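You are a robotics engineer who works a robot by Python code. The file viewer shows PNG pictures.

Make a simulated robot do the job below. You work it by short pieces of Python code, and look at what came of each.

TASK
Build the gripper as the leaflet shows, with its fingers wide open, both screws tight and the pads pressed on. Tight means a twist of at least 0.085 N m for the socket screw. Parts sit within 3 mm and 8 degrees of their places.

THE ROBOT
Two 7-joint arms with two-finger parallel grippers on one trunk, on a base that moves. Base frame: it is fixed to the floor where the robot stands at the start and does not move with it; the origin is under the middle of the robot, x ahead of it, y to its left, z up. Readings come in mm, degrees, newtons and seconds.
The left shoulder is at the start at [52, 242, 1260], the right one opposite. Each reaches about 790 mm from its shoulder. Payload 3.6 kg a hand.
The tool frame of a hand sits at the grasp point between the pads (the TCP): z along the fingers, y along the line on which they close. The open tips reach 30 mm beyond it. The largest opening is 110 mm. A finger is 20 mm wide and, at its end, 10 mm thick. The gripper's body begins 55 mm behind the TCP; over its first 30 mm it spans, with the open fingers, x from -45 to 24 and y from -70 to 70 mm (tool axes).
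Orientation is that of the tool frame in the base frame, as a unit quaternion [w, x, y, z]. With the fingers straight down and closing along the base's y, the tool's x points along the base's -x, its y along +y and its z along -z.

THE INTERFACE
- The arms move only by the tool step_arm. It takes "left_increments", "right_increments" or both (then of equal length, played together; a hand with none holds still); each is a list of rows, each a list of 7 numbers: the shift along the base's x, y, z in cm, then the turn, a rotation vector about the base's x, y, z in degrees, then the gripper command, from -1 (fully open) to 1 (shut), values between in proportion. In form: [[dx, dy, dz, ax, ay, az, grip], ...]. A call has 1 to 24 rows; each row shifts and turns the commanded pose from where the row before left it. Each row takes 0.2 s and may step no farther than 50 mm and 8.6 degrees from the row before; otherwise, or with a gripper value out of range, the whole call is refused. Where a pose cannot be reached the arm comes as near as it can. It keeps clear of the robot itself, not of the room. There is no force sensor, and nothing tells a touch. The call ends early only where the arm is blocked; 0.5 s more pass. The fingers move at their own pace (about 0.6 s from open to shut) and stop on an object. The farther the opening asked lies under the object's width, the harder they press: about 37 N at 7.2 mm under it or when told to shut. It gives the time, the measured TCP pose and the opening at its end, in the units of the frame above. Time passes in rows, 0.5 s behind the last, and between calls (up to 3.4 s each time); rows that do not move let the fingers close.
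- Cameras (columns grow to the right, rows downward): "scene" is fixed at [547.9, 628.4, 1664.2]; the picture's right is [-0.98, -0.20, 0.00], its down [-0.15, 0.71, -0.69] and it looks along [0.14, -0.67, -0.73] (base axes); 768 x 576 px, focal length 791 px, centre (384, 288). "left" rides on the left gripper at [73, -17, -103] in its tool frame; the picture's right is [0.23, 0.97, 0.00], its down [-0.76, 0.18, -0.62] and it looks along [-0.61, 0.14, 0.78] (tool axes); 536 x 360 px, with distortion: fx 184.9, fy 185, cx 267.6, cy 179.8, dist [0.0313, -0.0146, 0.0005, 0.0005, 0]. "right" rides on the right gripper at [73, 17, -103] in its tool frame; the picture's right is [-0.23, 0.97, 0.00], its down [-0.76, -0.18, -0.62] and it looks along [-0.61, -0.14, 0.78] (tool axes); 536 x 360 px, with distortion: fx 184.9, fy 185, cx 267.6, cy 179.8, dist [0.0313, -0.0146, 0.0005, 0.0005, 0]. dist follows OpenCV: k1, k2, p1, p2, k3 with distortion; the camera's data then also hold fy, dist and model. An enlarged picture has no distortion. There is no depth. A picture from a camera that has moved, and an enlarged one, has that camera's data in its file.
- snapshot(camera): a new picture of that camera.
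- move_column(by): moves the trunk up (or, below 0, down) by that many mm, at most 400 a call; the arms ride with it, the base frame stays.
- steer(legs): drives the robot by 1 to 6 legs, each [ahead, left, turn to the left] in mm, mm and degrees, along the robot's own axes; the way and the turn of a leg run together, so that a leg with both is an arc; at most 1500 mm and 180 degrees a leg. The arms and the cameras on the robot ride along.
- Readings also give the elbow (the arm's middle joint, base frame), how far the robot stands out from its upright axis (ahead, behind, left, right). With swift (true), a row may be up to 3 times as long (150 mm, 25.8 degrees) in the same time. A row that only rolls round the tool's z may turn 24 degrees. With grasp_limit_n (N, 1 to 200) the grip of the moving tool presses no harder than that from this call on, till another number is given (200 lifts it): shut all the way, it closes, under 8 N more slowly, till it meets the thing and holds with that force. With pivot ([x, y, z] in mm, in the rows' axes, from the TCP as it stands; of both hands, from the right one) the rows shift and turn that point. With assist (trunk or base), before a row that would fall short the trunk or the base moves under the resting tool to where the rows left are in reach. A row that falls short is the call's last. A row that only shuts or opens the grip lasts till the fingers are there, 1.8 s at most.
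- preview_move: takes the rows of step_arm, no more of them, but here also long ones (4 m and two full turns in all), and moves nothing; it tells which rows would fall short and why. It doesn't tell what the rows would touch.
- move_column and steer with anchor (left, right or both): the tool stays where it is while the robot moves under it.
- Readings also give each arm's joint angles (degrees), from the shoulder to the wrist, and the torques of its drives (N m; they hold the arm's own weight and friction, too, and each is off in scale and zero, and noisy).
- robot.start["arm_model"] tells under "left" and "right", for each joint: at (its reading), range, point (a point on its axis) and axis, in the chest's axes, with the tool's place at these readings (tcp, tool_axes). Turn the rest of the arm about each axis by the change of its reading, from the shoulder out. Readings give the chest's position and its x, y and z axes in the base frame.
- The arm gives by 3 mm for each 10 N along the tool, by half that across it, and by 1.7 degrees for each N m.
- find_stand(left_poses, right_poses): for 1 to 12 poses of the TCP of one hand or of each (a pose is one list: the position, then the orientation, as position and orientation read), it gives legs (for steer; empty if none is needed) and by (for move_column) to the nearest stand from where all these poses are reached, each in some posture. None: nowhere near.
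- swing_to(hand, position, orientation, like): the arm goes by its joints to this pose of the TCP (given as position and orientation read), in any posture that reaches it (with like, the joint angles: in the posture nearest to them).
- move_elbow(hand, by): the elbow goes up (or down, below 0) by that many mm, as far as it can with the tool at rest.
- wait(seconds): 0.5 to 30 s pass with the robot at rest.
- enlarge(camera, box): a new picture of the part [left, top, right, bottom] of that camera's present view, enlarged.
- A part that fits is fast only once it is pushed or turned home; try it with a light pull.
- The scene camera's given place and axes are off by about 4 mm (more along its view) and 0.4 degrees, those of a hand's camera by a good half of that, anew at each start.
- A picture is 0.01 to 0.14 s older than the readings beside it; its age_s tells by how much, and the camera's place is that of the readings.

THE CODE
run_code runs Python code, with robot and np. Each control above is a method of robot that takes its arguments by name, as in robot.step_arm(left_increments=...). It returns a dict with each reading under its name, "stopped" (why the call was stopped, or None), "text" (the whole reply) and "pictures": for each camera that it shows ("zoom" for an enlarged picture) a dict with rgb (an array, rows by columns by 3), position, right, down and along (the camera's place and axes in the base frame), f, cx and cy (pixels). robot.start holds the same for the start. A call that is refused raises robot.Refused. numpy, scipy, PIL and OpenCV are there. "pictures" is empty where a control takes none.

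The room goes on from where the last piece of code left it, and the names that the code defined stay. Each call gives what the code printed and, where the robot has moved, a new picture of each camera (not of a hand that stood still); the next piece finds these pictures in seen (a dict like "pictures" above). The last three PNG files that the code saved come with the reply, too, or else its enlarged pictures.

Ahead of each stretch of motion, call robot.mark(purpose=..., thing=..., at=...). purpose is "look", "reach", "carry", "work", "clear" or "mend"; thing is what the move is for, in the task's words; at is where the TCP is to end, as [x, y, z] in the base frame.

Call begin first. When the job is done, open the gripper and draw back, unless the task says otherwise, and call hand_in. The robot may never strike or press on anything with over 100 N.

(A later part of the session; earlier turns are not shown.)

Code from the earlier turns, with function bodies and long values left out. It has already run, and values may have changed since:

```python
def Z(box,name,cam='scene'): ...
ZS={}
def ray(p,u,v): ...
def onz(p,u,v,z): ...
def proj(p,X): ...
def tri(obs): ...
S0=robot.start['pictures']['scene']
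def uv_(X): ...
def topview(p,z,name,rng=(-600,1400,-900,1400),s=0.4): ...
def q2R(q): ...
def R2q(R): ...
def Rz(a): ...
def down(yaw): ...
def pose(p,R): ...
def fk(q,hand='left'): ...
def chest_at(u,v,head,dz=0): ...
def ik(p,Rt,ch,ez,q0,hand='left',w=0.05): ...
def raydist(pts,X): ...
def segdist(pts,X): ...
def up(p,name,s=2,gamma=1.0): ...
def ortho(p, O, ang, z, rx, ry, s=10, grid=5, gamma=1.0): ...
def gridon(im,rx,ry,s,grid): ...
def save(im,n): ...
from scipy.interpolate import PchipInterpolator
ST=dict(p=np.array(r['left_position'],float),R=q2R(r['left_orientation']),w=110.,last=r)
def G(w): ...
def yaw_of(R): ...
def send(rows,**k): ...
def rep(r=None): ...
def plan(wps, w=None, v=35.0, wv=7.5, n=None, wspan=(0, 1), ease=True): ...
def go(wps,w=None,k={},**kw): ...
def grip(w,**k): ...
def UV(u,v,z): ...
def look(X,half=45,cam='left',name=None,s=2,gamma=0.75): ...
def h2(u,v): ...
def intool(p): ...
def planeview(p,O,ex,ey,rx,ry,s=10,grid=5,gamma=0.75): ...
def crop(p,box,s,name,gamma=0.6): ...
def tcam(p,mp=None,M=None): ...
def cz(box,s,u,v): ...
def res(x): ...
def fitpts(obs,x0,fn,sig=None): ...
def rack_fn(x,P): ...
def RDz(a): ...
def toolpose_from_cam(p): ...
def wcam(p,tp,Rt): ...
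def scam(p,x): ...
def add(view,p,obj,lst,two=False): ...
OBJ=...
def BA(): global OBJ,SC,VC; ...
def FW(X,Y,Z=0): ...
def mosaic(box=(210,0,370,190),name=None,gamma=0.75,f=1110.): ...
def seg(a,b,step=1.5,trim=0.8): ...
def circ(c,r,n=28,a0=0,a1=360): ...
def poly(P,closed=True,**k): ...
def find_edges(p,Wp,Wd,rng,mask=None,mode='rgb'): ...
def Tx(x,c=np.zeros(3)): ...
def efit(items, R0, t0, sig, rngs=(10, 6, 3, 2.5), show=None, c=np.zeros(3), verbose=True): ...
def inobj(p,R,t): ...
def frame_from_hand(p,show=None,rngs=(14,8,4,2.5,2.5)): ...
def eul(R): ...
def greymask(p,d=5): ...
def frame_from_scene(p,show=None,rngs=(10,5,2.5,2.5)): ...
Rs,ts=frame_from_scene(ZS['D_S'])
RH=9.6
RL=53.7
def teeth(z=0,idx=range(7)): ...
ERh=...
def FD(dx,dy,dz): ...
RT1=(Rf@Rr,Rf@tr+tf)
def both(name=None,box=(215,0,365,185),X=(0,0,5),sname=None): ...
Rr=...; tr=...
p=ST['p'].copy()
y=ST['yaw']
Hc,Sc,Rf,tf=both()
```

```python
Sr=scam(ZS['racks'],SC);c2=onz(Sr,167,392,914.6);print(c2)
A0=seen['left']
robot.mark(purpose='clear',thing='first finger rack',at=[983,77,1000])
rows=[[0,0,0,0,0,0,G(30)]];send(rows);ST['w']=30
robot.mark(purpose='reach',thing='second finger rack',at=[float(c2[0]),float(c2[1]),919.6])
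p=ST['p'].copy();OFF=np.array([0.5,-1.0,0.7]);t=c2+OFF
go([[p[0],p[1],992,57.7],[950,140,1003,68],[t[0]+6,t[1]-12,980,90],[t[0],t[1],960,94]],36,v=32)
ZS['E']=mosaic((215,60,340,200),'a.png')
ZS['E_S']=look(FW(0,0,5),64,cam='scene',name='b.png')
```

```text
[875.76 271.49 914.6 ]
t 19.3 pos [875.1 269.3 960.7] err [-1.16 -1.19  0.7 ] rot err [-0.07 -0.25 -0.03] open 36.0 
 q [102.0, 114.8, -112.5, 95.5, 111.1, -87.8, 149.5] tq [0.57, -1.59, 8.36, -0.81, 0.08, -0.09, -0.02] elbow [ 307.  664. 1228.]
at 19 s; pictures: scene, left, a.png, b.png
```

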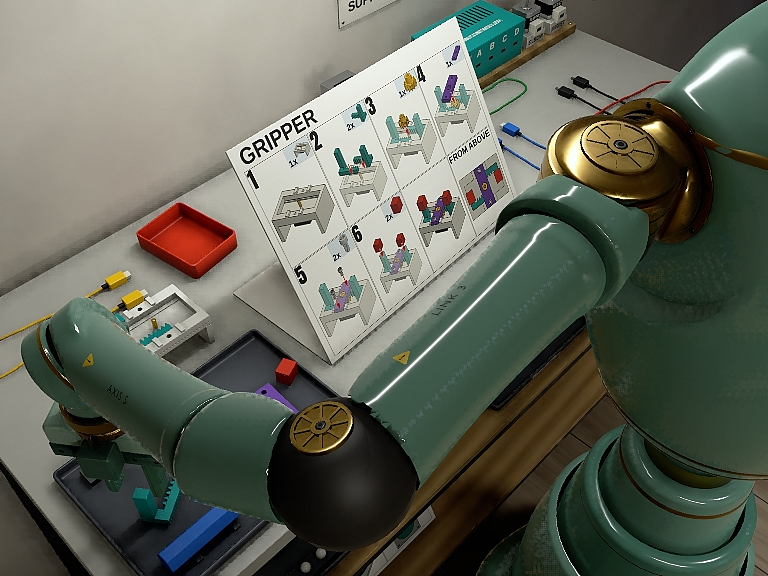

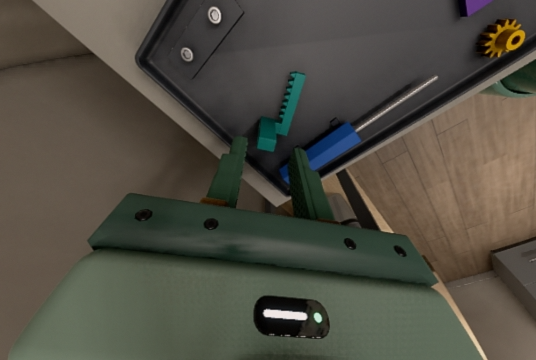

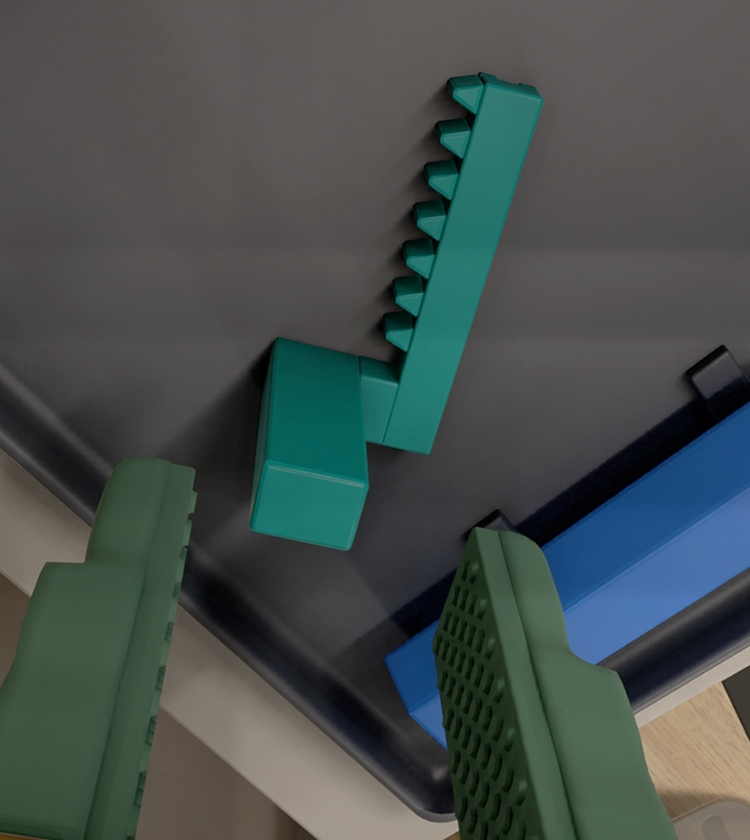

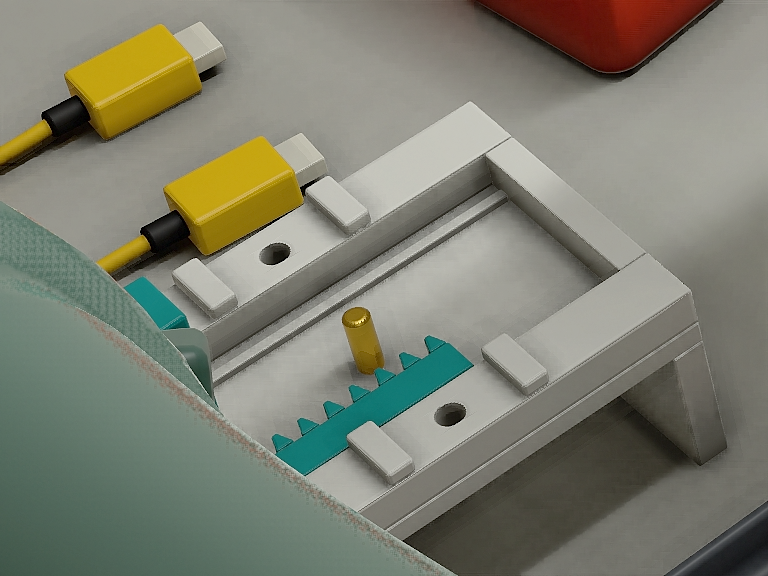

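```python
DZ=np.diag([1.,-1,-1])
T=tcam(ZS['E'])
obs=[(T,(544,98),(53.7,-24,0)),(T,(486,82),(53.7,-14.5,0)),(T,(430,456),(-6,-24,0)),(T,(383,446),(-6,-14.5,0)),(T,(248,532),(-6,8,40)),(T,(350,552),(-6,-8,40)),(T,(264,462),(6,8,40)),(T,(369,483),(6,-8,40))]
x,e=fitpts(obs,np.array([0,0,90,0,42.]),rack_fn);print(x,e)
ZS['E_screws']=look([947,215,880],50,name='a.png');ZS['E_gear']=look([712.85,143.85,880],45,name='b.png')
Sc=inobj(scam(ZS['E_S'],SC),Rs,ts);save(ortho(Sc,(0,0),0,-0.3,(-40,20),(-30,5),s=20,grid=5,gamma=0.8),'c.png')
```

```text
[ 0.72 -1.85 86.22 -0.02 41.93] [ 0.41  0.34 -1.47  0.15  0.76  0.58 -2.2  -0.45 -0.37  0.2   1.02  1.53
 -0.62 -2.23  2.19  0.03]
at 19 s; pictures: a.png, b.png, c.png
```

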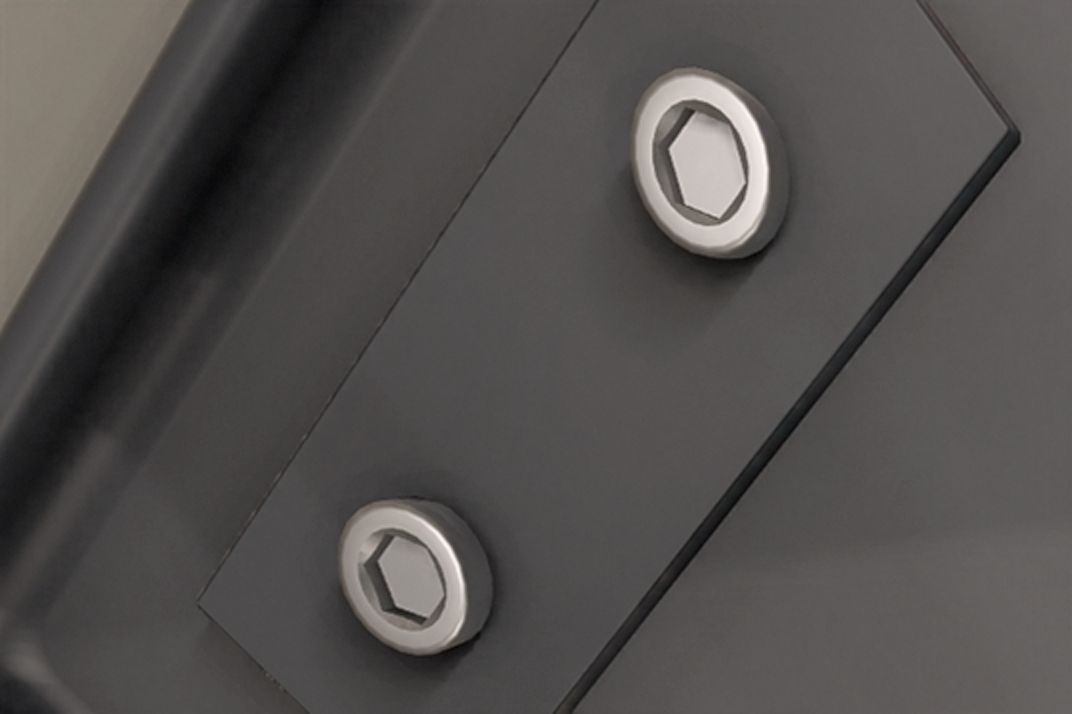

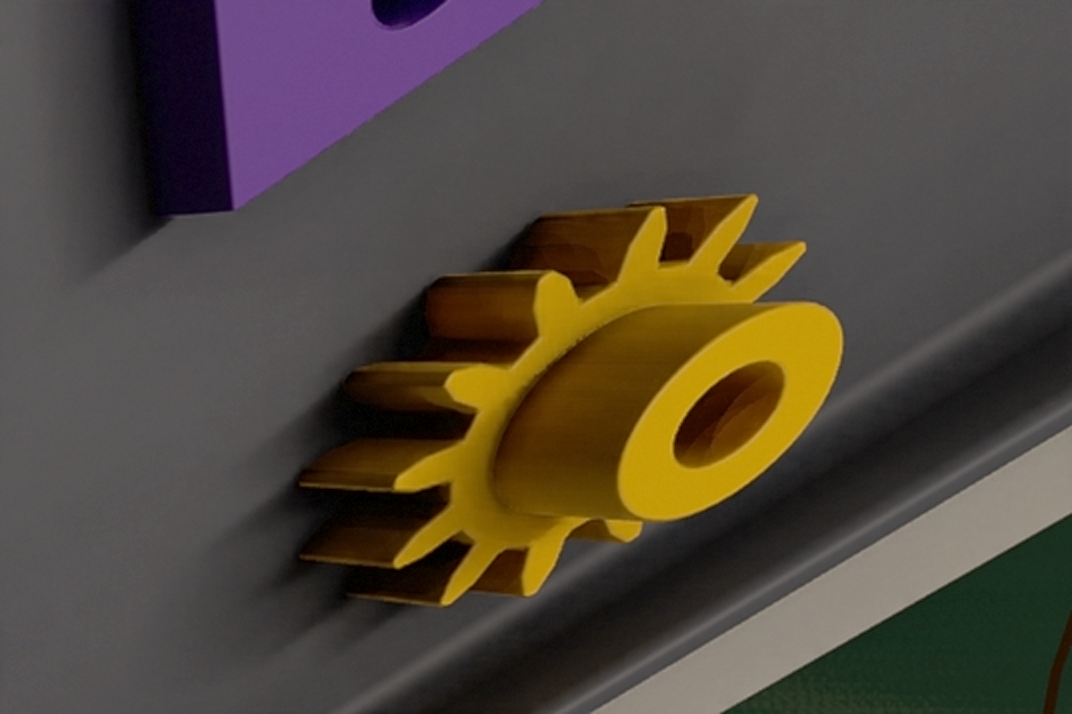

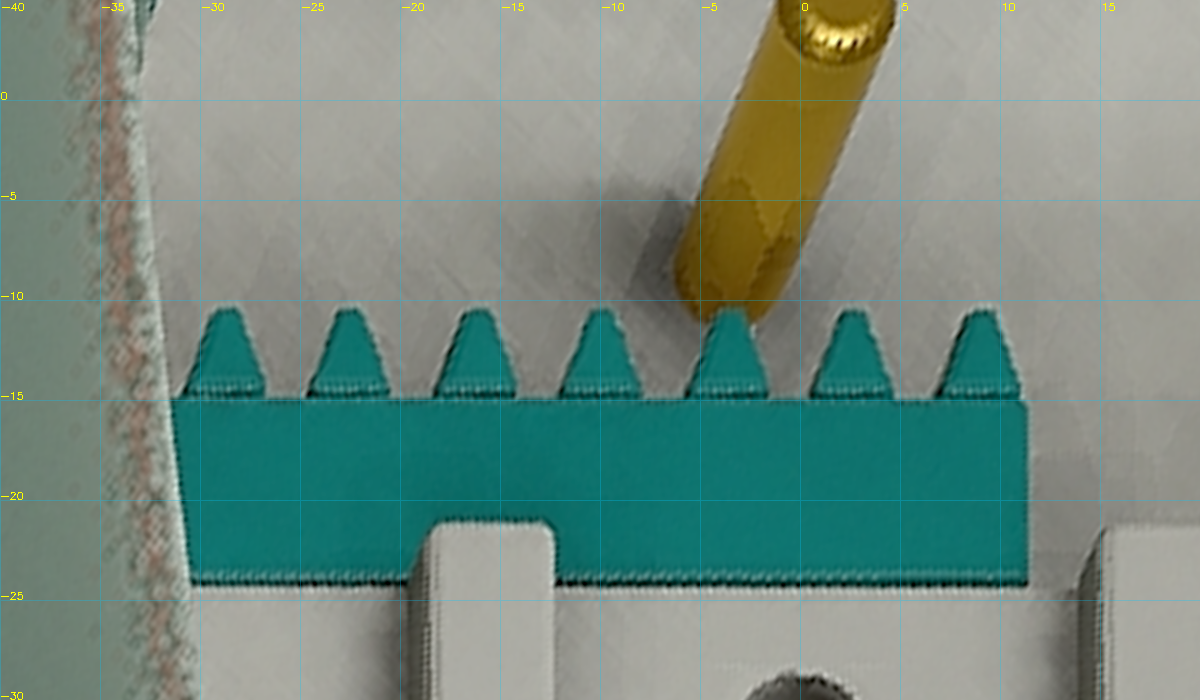

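```python
def TD(dx,dy,dz): return ST['R']@np.array([dx,dy,dz],float)
p=ST['p'].copy();y=ST['yaw']
go([list(p+TD(0,-1.7,18))+[y],list(p+TD(0,-1.85,40))+[y]],v=15)
grip(0)
ZS['F']=mosaic((225,60,340,190),'a.png')
print(tri([(scam(S0,SC),227,151),(wcam(A0,*toolpose_from_cam(A0)),0,0)]) if False else '')
t=FW(40.5,-0.8,0)+np.array([1.5,-1.0,0]);t[2]=977;p=ST['p'].copy()
wps=[[p[0],p[1]-2,955,90],[905,220,1000,20],[945,110,1010,-80],[t[0]+2,t[1]+12,1000,-118],list(t)+[-122.6]]
rows,E,w=plan(wps,v=30,wv=8.4);print(len(rows))
A=np.array(rows);print(robot.preview_move(left_increments=[[float(x) for x in (np.r_[A[i:i+2,:6].sum(0),1])] for i in range(0,len(A),2)])['text'])
```

```text
t 20.5 pos [877.5 270.6 919. ] err [-0.6  -0.02 -1.  ] rot err [ 0.01 -0.16 -0.11] open 36.0 
 q [102.4, 111.7, -120.8, 91.6, 108.2, -77.7, 145.2] tq [1.13, -1.4, 7.95, -0.73, 0.03, 0.0, 0.03] elbow [ 322.  664. 1227.]
t 21.6 pos [876.4 268.7 920.5] err [-1.7  -1.92  0.5 ] rot err [-0.07 -0.25 -0.11] open 14.8 
 q [102.3, 111.7, -120.8, 91.6, 108.4, -77.6, 145.1] tq [0.15, -0.84, 6.98, -1.16, -0.11, -0.18, 0.04] elbow [ 322.  664. 1227.]

33
every row is in reach
at 22 s; pictures: scene, left, a.png
```

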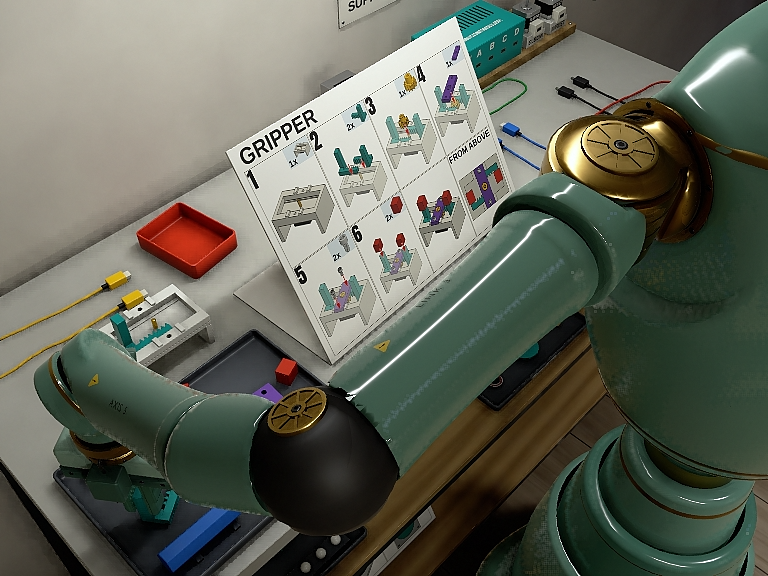

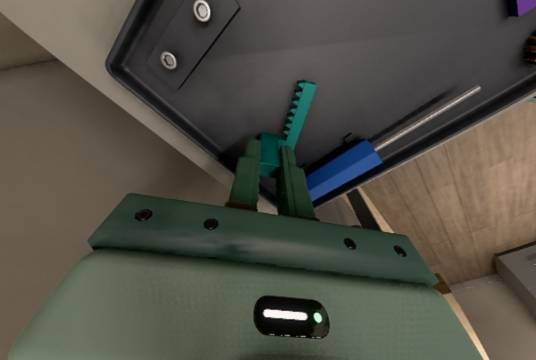

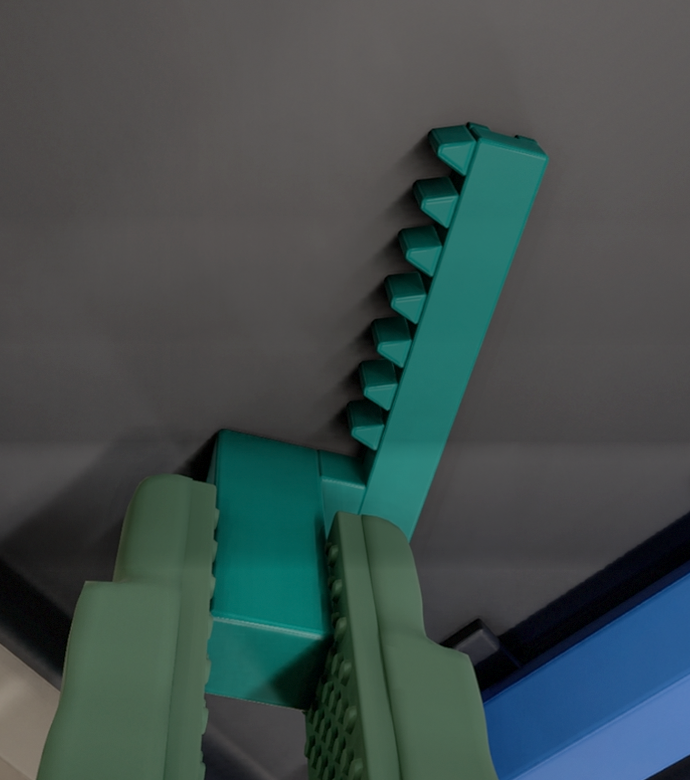

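```python
wps=[[p[0],p[1]-2,960,88],[900,215,1015,20],[935,105,1025,-80],list(FW(34,-6,0)[:2])+[1015,-119],list(t)+[-122.6]]
rows,E,w=plan(wps,v=40,wv=13,n=24) if False else (None,None,None)
def plan2(wps,n=24,v=40,wv=12):
    P=np.array([list(ST['p'])+[ST['yaw']]]+[list(q) for q in wps],float)
    sg=np.maximum(np.linalg.norm(np.diff(P[:,:3],axis=0),axis=1)/v,np.abs(np.diff(P[:,3]))/wv)+1e-6
    s=np.r_[0,np.cumsum(sg)];f=PchipInterpolator(s,P)
    vel=np.minimum(1,np.minimum(np.arange(n)+0.7,n-np.arange(n)-0.4)/2.5);tt=np.r_[0,np.cumsum(vel)]/vel.sum()
    return f(tt*s[-1])
def goswift(wps,w=None,n=24,wspan=(0,1),**kw):
    Q=plan2(wps,n,**kw);D=np.diff(Q,axis=0);w0=ST['w'];w=w0 if w is None else w
    a=np.clip((np.arange(1,n+1)/n-wspan[0])/(wspan[1]-wspan[0]),0,1)
    print('max step',np.linalg.norm(D[:,:3],axis=1).max(),np.abs(D[:,3]).max())
    r=send([[*(D[i,:3]/10),0,0,D[i,3],G(w0+(w-w0)*a[i])] for i in range(n)],swift=True)
    E=Q[-1];ST['p']=E[:3].copy();ST['R']=Rz(E[3]-ST['yaw'])@ST['R'];ST['yaw']=E[3];ST['w']=w;rep();return r
robot.mark(purpose='carry',thing='second finger rack',at=[float(t[0]),float(t[1]),957])
goswift(wps)
Hc,Sc,Rf,tf=both('a.png',sname='b.png')
```

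```text
max step 28.481167648824368 12.419976144498989
t 27.0 pos [938.1   8.8 976.8] err [-0.19  1.55 -0.2 ] rot err [-0.15 -0.21  0.24] open 14.8 
 q [102.1, 74.1, -116.1, 84.0, 118.2, -83.7, -41.5] tq [10.86, -1.23, 8.36, -1.88, 0.15, -0.18, -0.04] elbow [ 515.  607. 1262.]
  fit dx [-2.05  1.11 -0.88 -0.19  0.36 -0.16] n 221 med|e| 0.25 sd [0.03 0.03 0.07 0.16 0.11 0.03]
  fit dx [-0.08 -0.72 -0.    0.    0.   -0.09] n 192 med|e| 0.52 sd [0.06 0.1  0.1  0.03 0.03 0.08]
tool in frame [40.47 -0.22 64.38] [   0.8     0.81 -179.66]  frame in base [958.71  42.4  910.55] -122.65979641746608
at 27 s; pictures: scene, left, a.png, b.png
```

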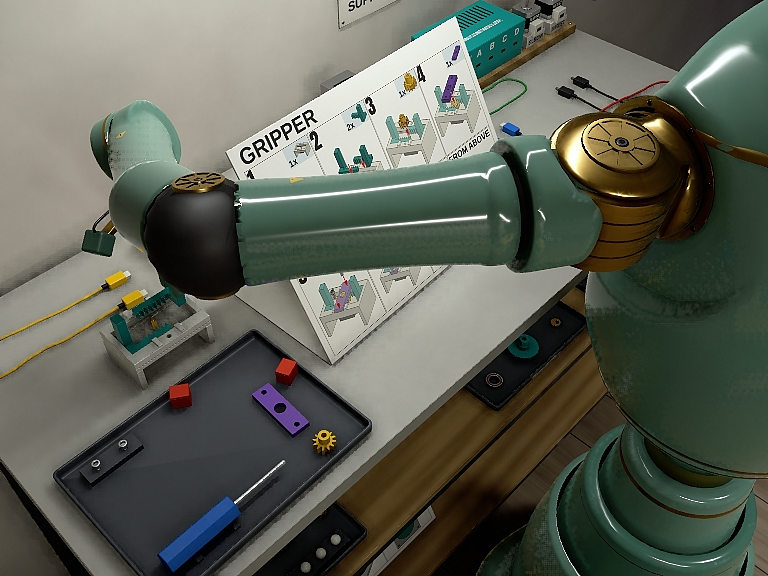

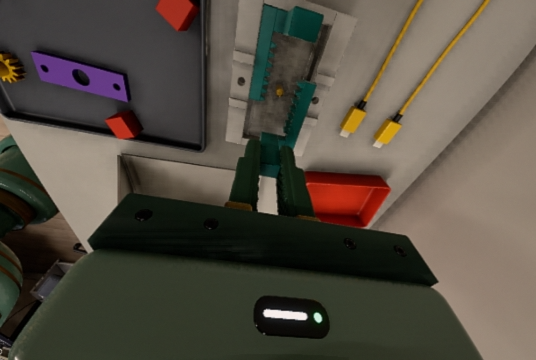

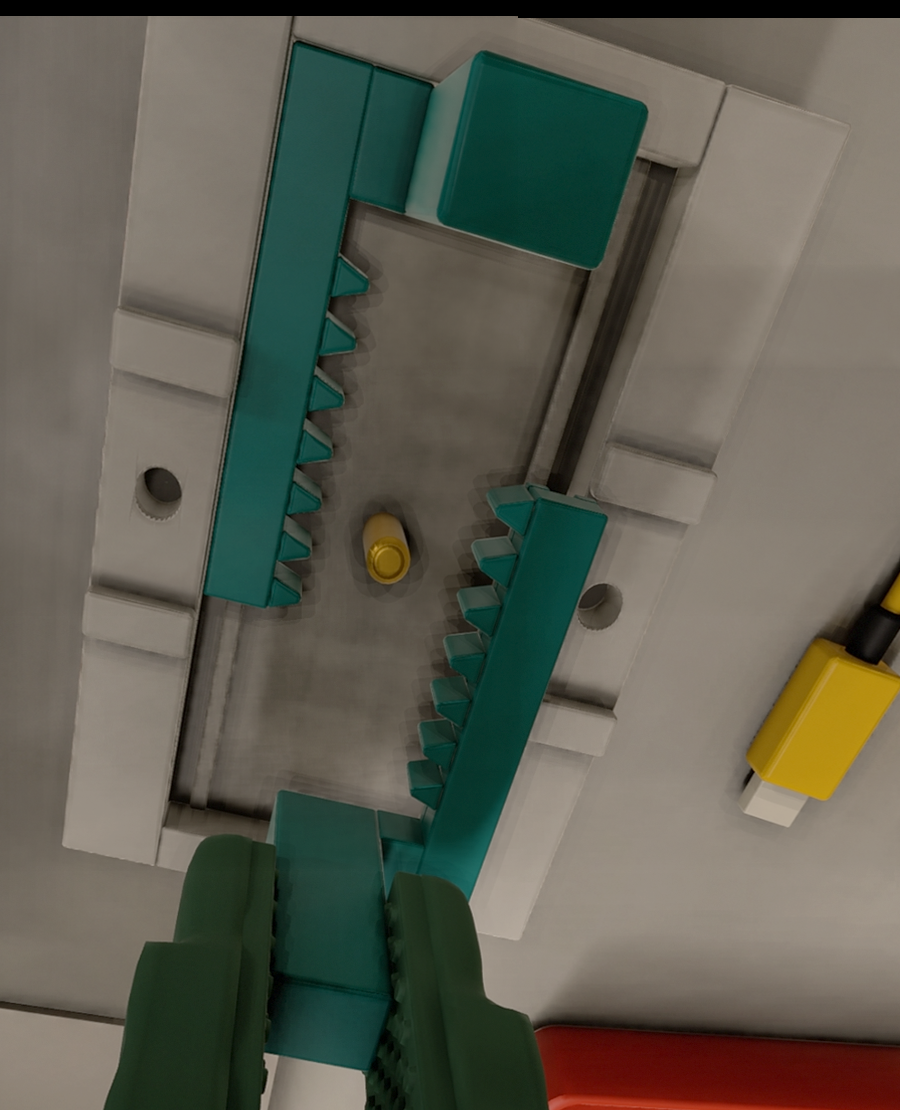

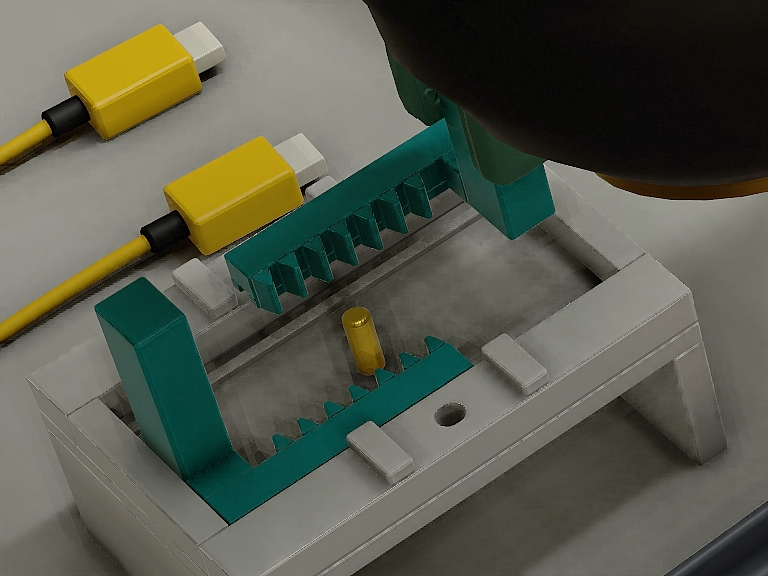

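```python
RsF,tsF=Rz(-122.58),np.array([959.30,41.96,910.55])
def both(name=None,box=(215,0,365,185),X=(0,0,5),sname=None,show=None):
    D=mosaic(box,name);Sx=look(FW(*X),64,cam='scene',name=sname)
    Rf,tf=frame_from_hand(D,show)
    print('tool in frame',-Rf.T@tf,'tool z',np.degrees(Rf.T[:2,2]),'tool x heading %.2f'%np.degrees(np.arctan2(Rf.T[1,0],Rf.T[0,0])))
    return inobj(tcam(D),Rf,tf),inobj(scam(Sx,SC),RsF,tsF),Rf,tf
Hc,Sc,Rf,tf=both()
ERs2=np.vstack([seg((15,-24,0),(RL,-24,0),1),seg((RL,-24,0),(RL,-24,-RH),1),seg((-6,8,-RH),(6,8,-RH),1),seg((6,8,-RH),(6,-8,-RH),1),seg((-6,8,-RH),(-6,8,0),1),teeth(-RH)[::1]])
Rr,tr=efit([(Hc,ERh,None,'rgb'),(Sc,ERs2,None,'rgb')],Rz(180),np.array([39.5,-0.7,18.5]),[2,2,2,.3,1,1],(8,5,3,2.5,2.5),show=['a.png','b.png'],c=np.array([24,-19,0.]))
print(tr,eul(Rr@Rz(180)),[Rr@q+tr for q in ([-6,-19.25,-RH],[RL,-19.25,-RH],[0,8,-RH])])
print('rack in tool',Rf@tr+tf,eul(DZ@Rf@Rr));RT2=(Rf@Rr,Rf@tr+tf)
save(np.vstack([ortho(Hc,(0,0),0,-0.5,(-52,20),(-28,0),s=16,gamma=0.6),ortho(Hc,(0,0),0,tr[2],(-20,52),(0,28),s=16,gamma=0.6)]),'c.png')
```

```text
fit dx [-2.05  1.11 -0.87 -0.19  0.35 -0.16] n 219 med|e| 0.25 sd [0.03 0.03 0.08 0.16 0.11 0.03]
tool in frame [40.48 -0.22 64.36] tool z [0.5  0.52] tool x heading -179.66
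  fit dx [-0.47 -0.58 -1.22  0.21  0.93  0.12] n 389 med|e| 0.73 sd [0.05 0.04 0.1  0.26 0.22 0.11]
[40.01 -0.07 17.74] [-0.21 -0.93  0.12] [array([46.12, 19.16,  8.17]), array([-13.57,  19.03,   7.2 ]), array([40.18, -8.1 ,  8.17])]
rack in tool [ 0.89 -0.26 46.62] [ 0.73  0.42 -0.21]
at 27 s; pictures: a.png, b.png, c.png
```

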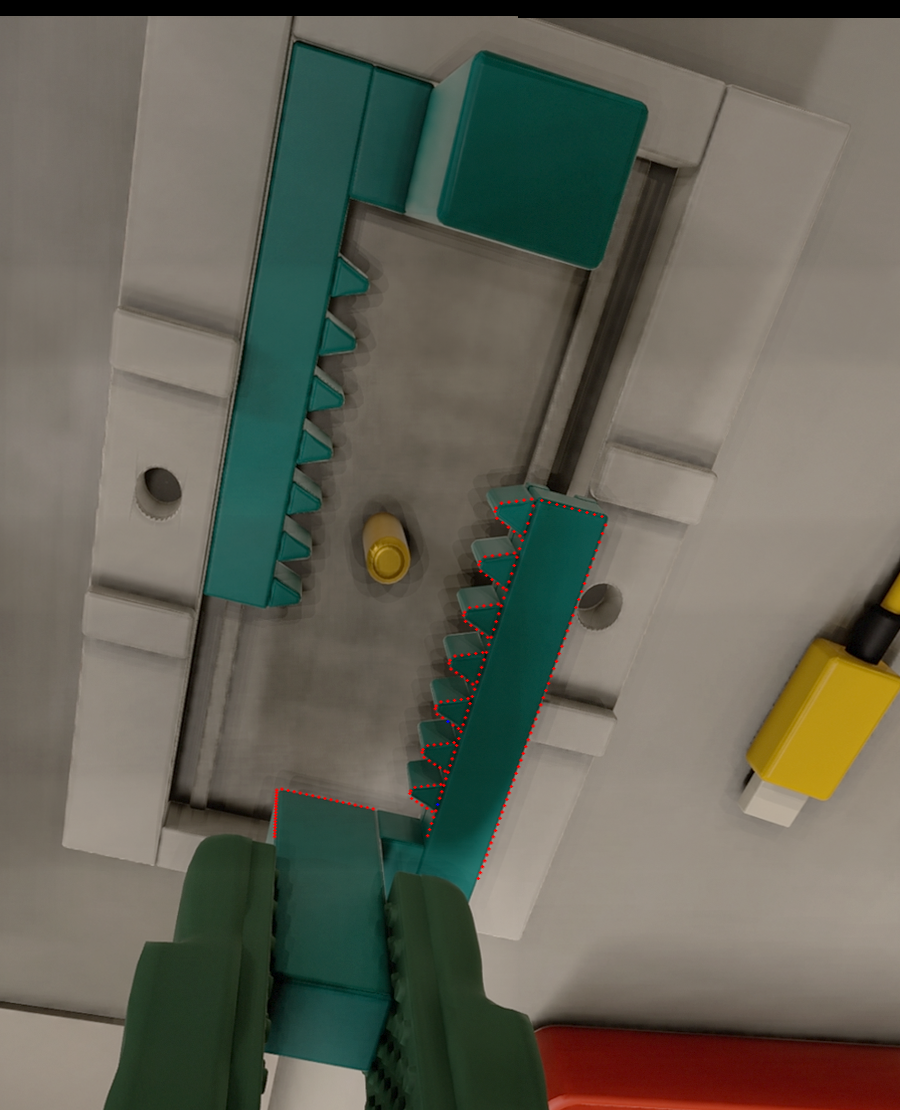

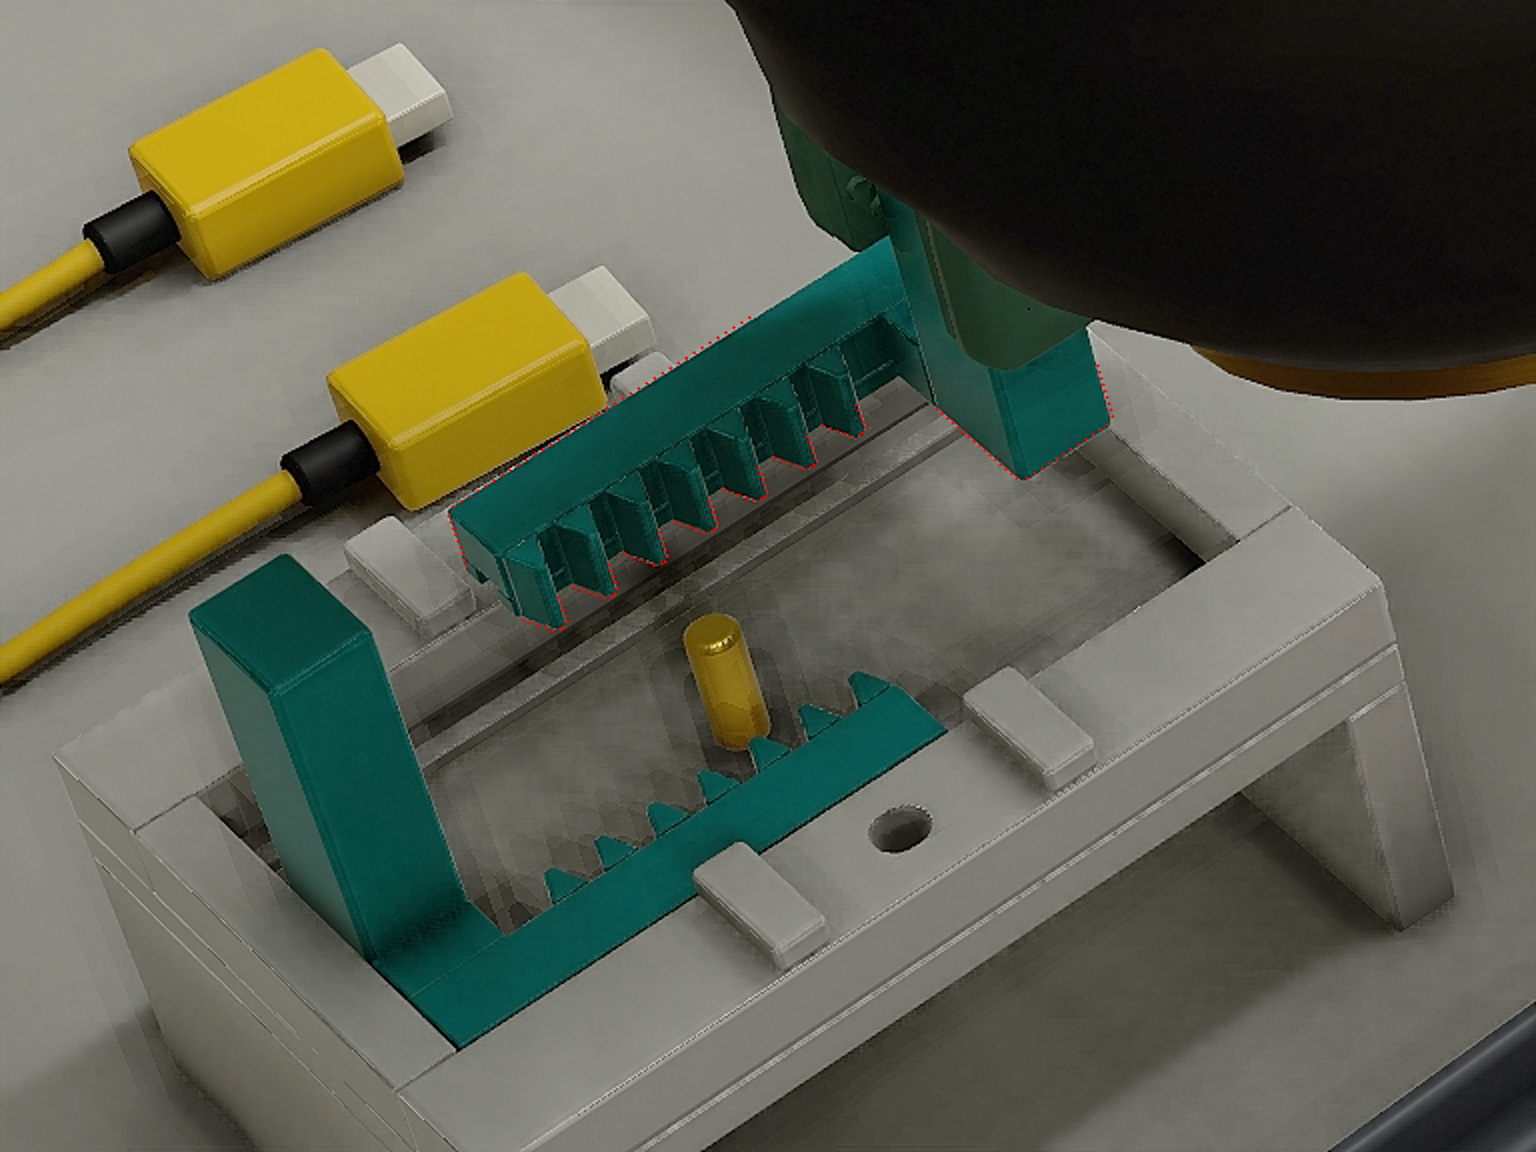

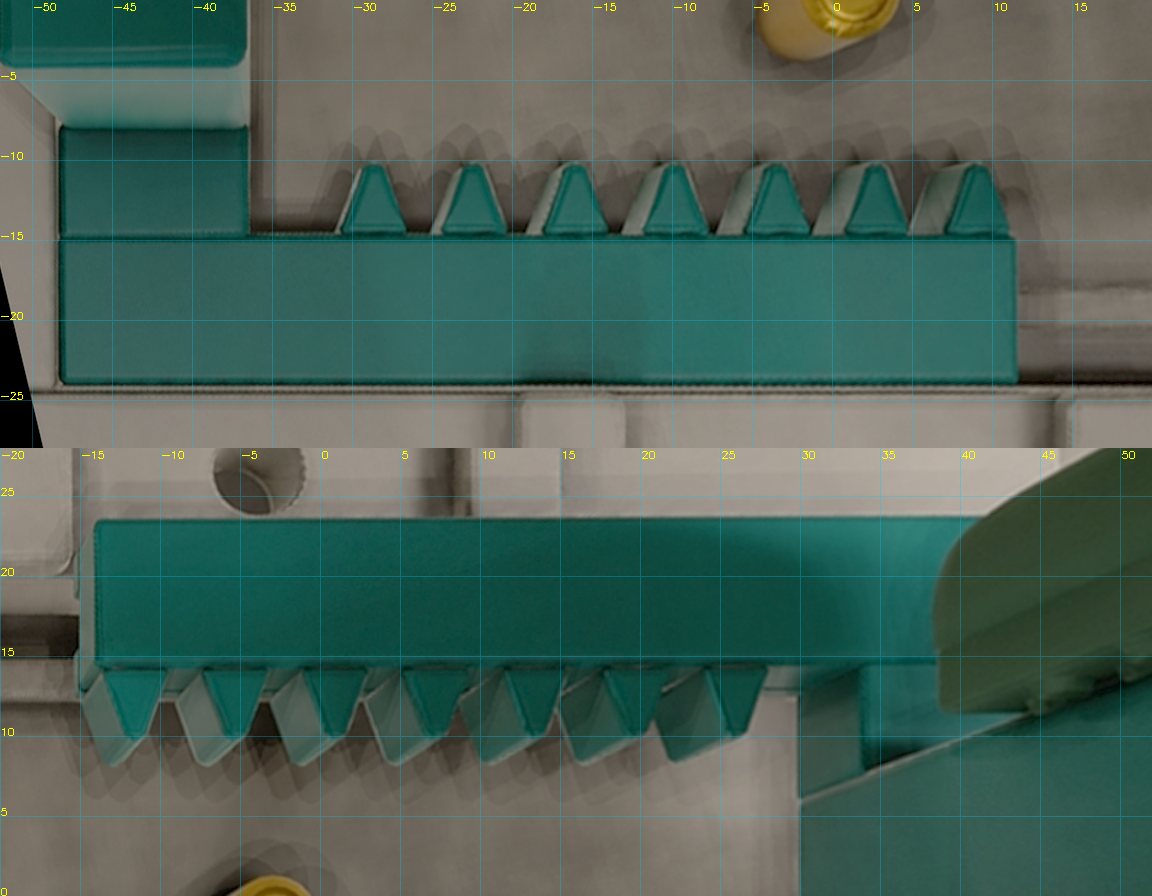

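```python
p=ST['p'].copy();y=ST['yaw']
go([list(p+FD(0.3,-0.5,-6))+[y-0.1],list(p+FD(1.0,-0.4,-14))+[y-0.1]],v=5)
Hc,Sc,Rf,tf=both('a.png',sname='b.png')
tr=Rf.T@(RT2[1]-tf);print('rack from tool',tr,eul(Rf.T@RT2[0]@Rz(180)))
save(ortho(Hc,(0,0),0,tr[2]-0.5,(-20,52),(0,28),s=16,gamma=0.6),'c.png')
```

```text
t 28.1 pos [936.4   7.  961.4] err [-1.02  0.38 -1.6 ] rot err [-0.1  -0.05 -0.17] open 14.8 
 q [99.8, 73.3, -116.1, 83.4, 117.1, -81.1, -42.8] tq [11.55, 0.37, 8.11, -1.58, 0.09, -0.13, 0.0] elbow [ 517.  602. 1255.]
  fit dx [-0.33  0.46  1.42 -0.22  0.4  -0.16] n 227 med|e| 0.26 sd [0.03 0.03 0.07 0.15 0.09 0.03]
tool in frame [41.53 -0.92 49.63] tool z [0.45 0.38] tool x heading 179.81
rack from tool [41.01 -0.88  3.01] [-0.36 -0.87 -0.4 ]
at 28 s; pictures: scene, left, a.png, b.png, c.png
```

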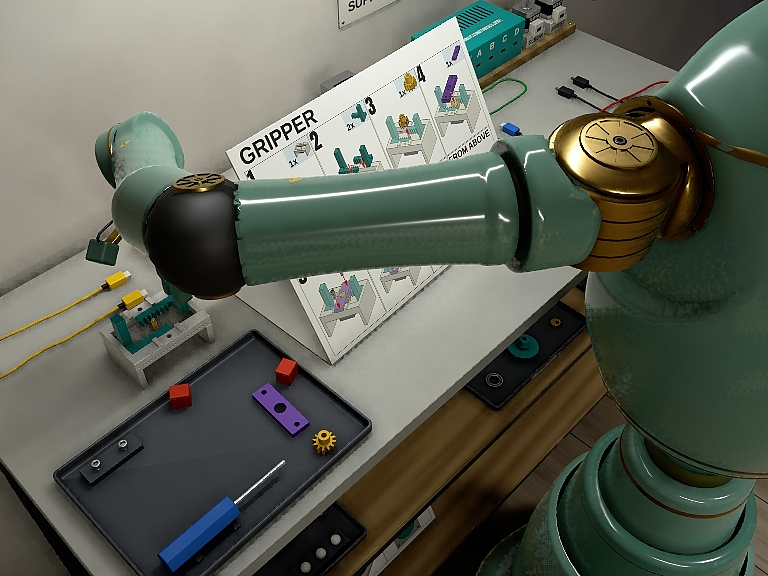

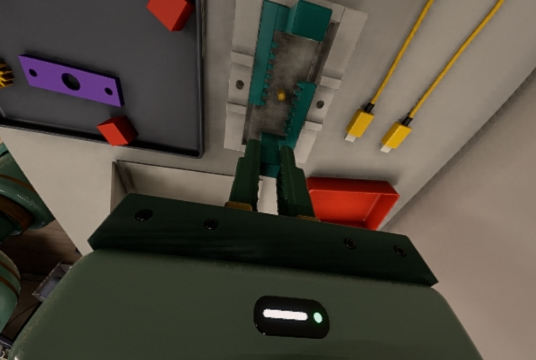

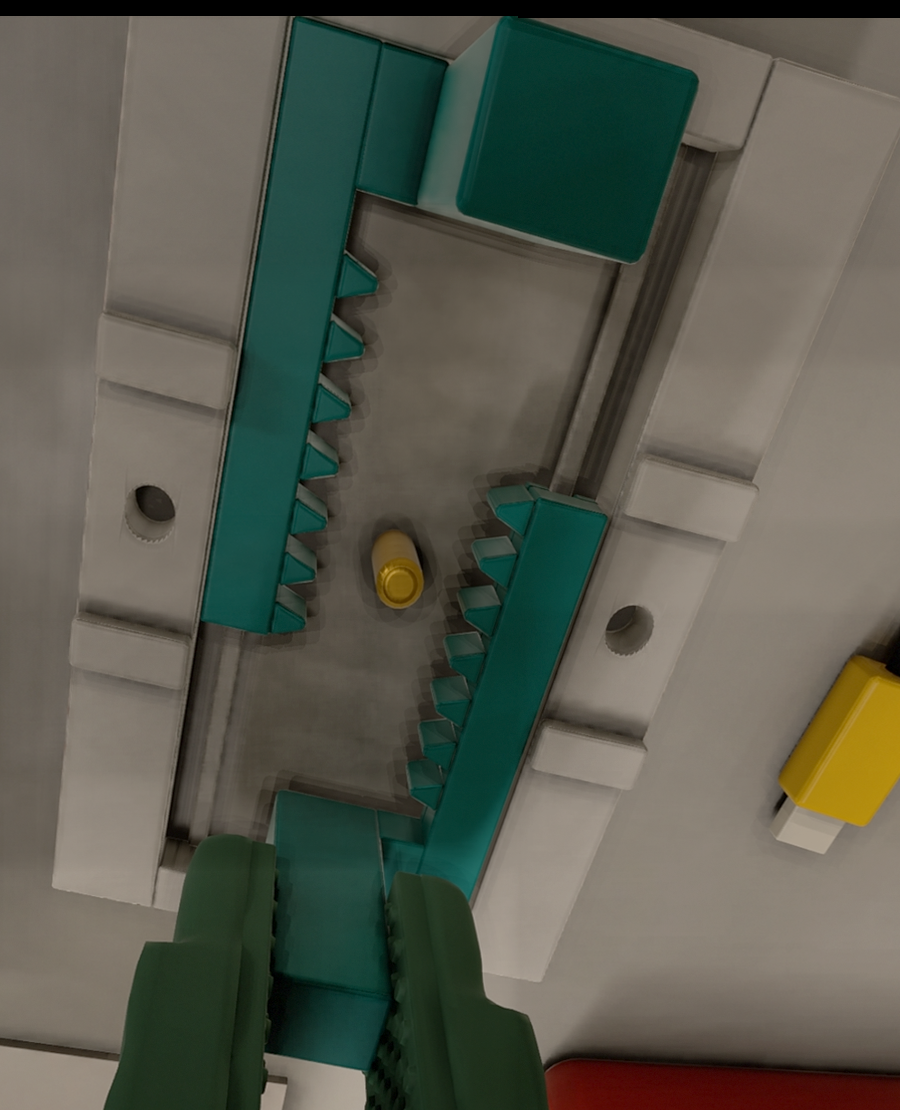

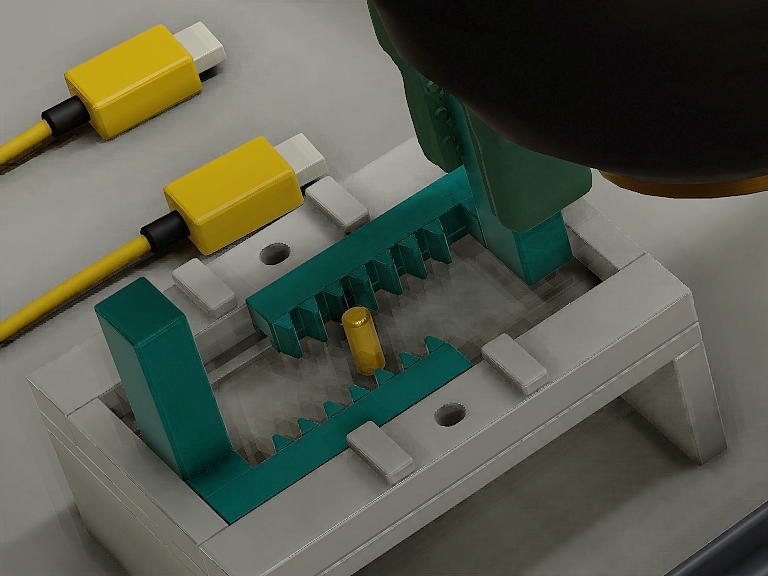

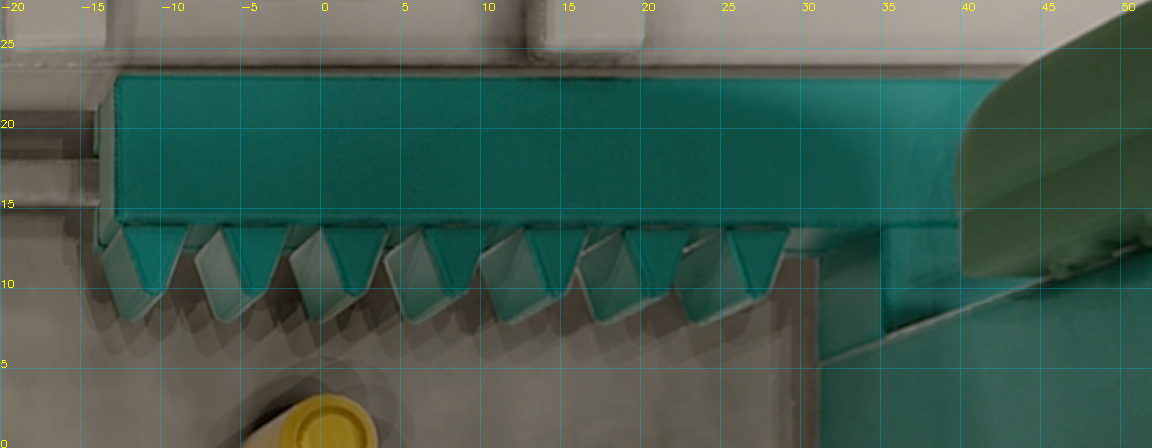

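```python
p=ST['p'].copy();y=ST['yaw']
go([list(p+FD(0.6,0.8,-0.8))+[y+0.25],list(p+FD(1.3,0.85,-3.7))+[y+0.3]],v=1.5)
Hc,Sc,Rf,tf=both('a.png',sname='b.png')
tr=Rf.T@(RT2[1]-tf);print('rack from tool',tr,eul(Rf.T@RT2[0]@Rz(180)))
save(ortho(Hc,(0,0),0,-0.5,(-35,40),(-28,28),s=16,gamma=0.6),'c.png')
```

```text
t 29.1 pos [937.4   5.4 958.5] err [-0.03  0.33 -0.8 ] rot err [-0.05 -0.16 -0.06] open 14.8 
 q [99.4, 72.9, -116.2, 83.1, 117.1, -80.6, -42.4] tq [11.14, -0.34, 8.02, -1.81, 0.08, -0.03, -0.03] elbow [ 520.  602. 1255.]
  fit dx [-1.13  0.58 -0.48 -0.22  0.44 -0.04] n 218 med|e| 0.27 sd [0.04 0.03 0.07 0.16 0.1  0.03]
tool in frame [42.73  0.15 47.51] tool z [0.47 0.29] tool x heading -179.69
rack from tool [42.22  0.12  0.89] [-0.45 -0.89  0.09]
at 29 s; pictures: scene, a.png, b.png, c.png
```

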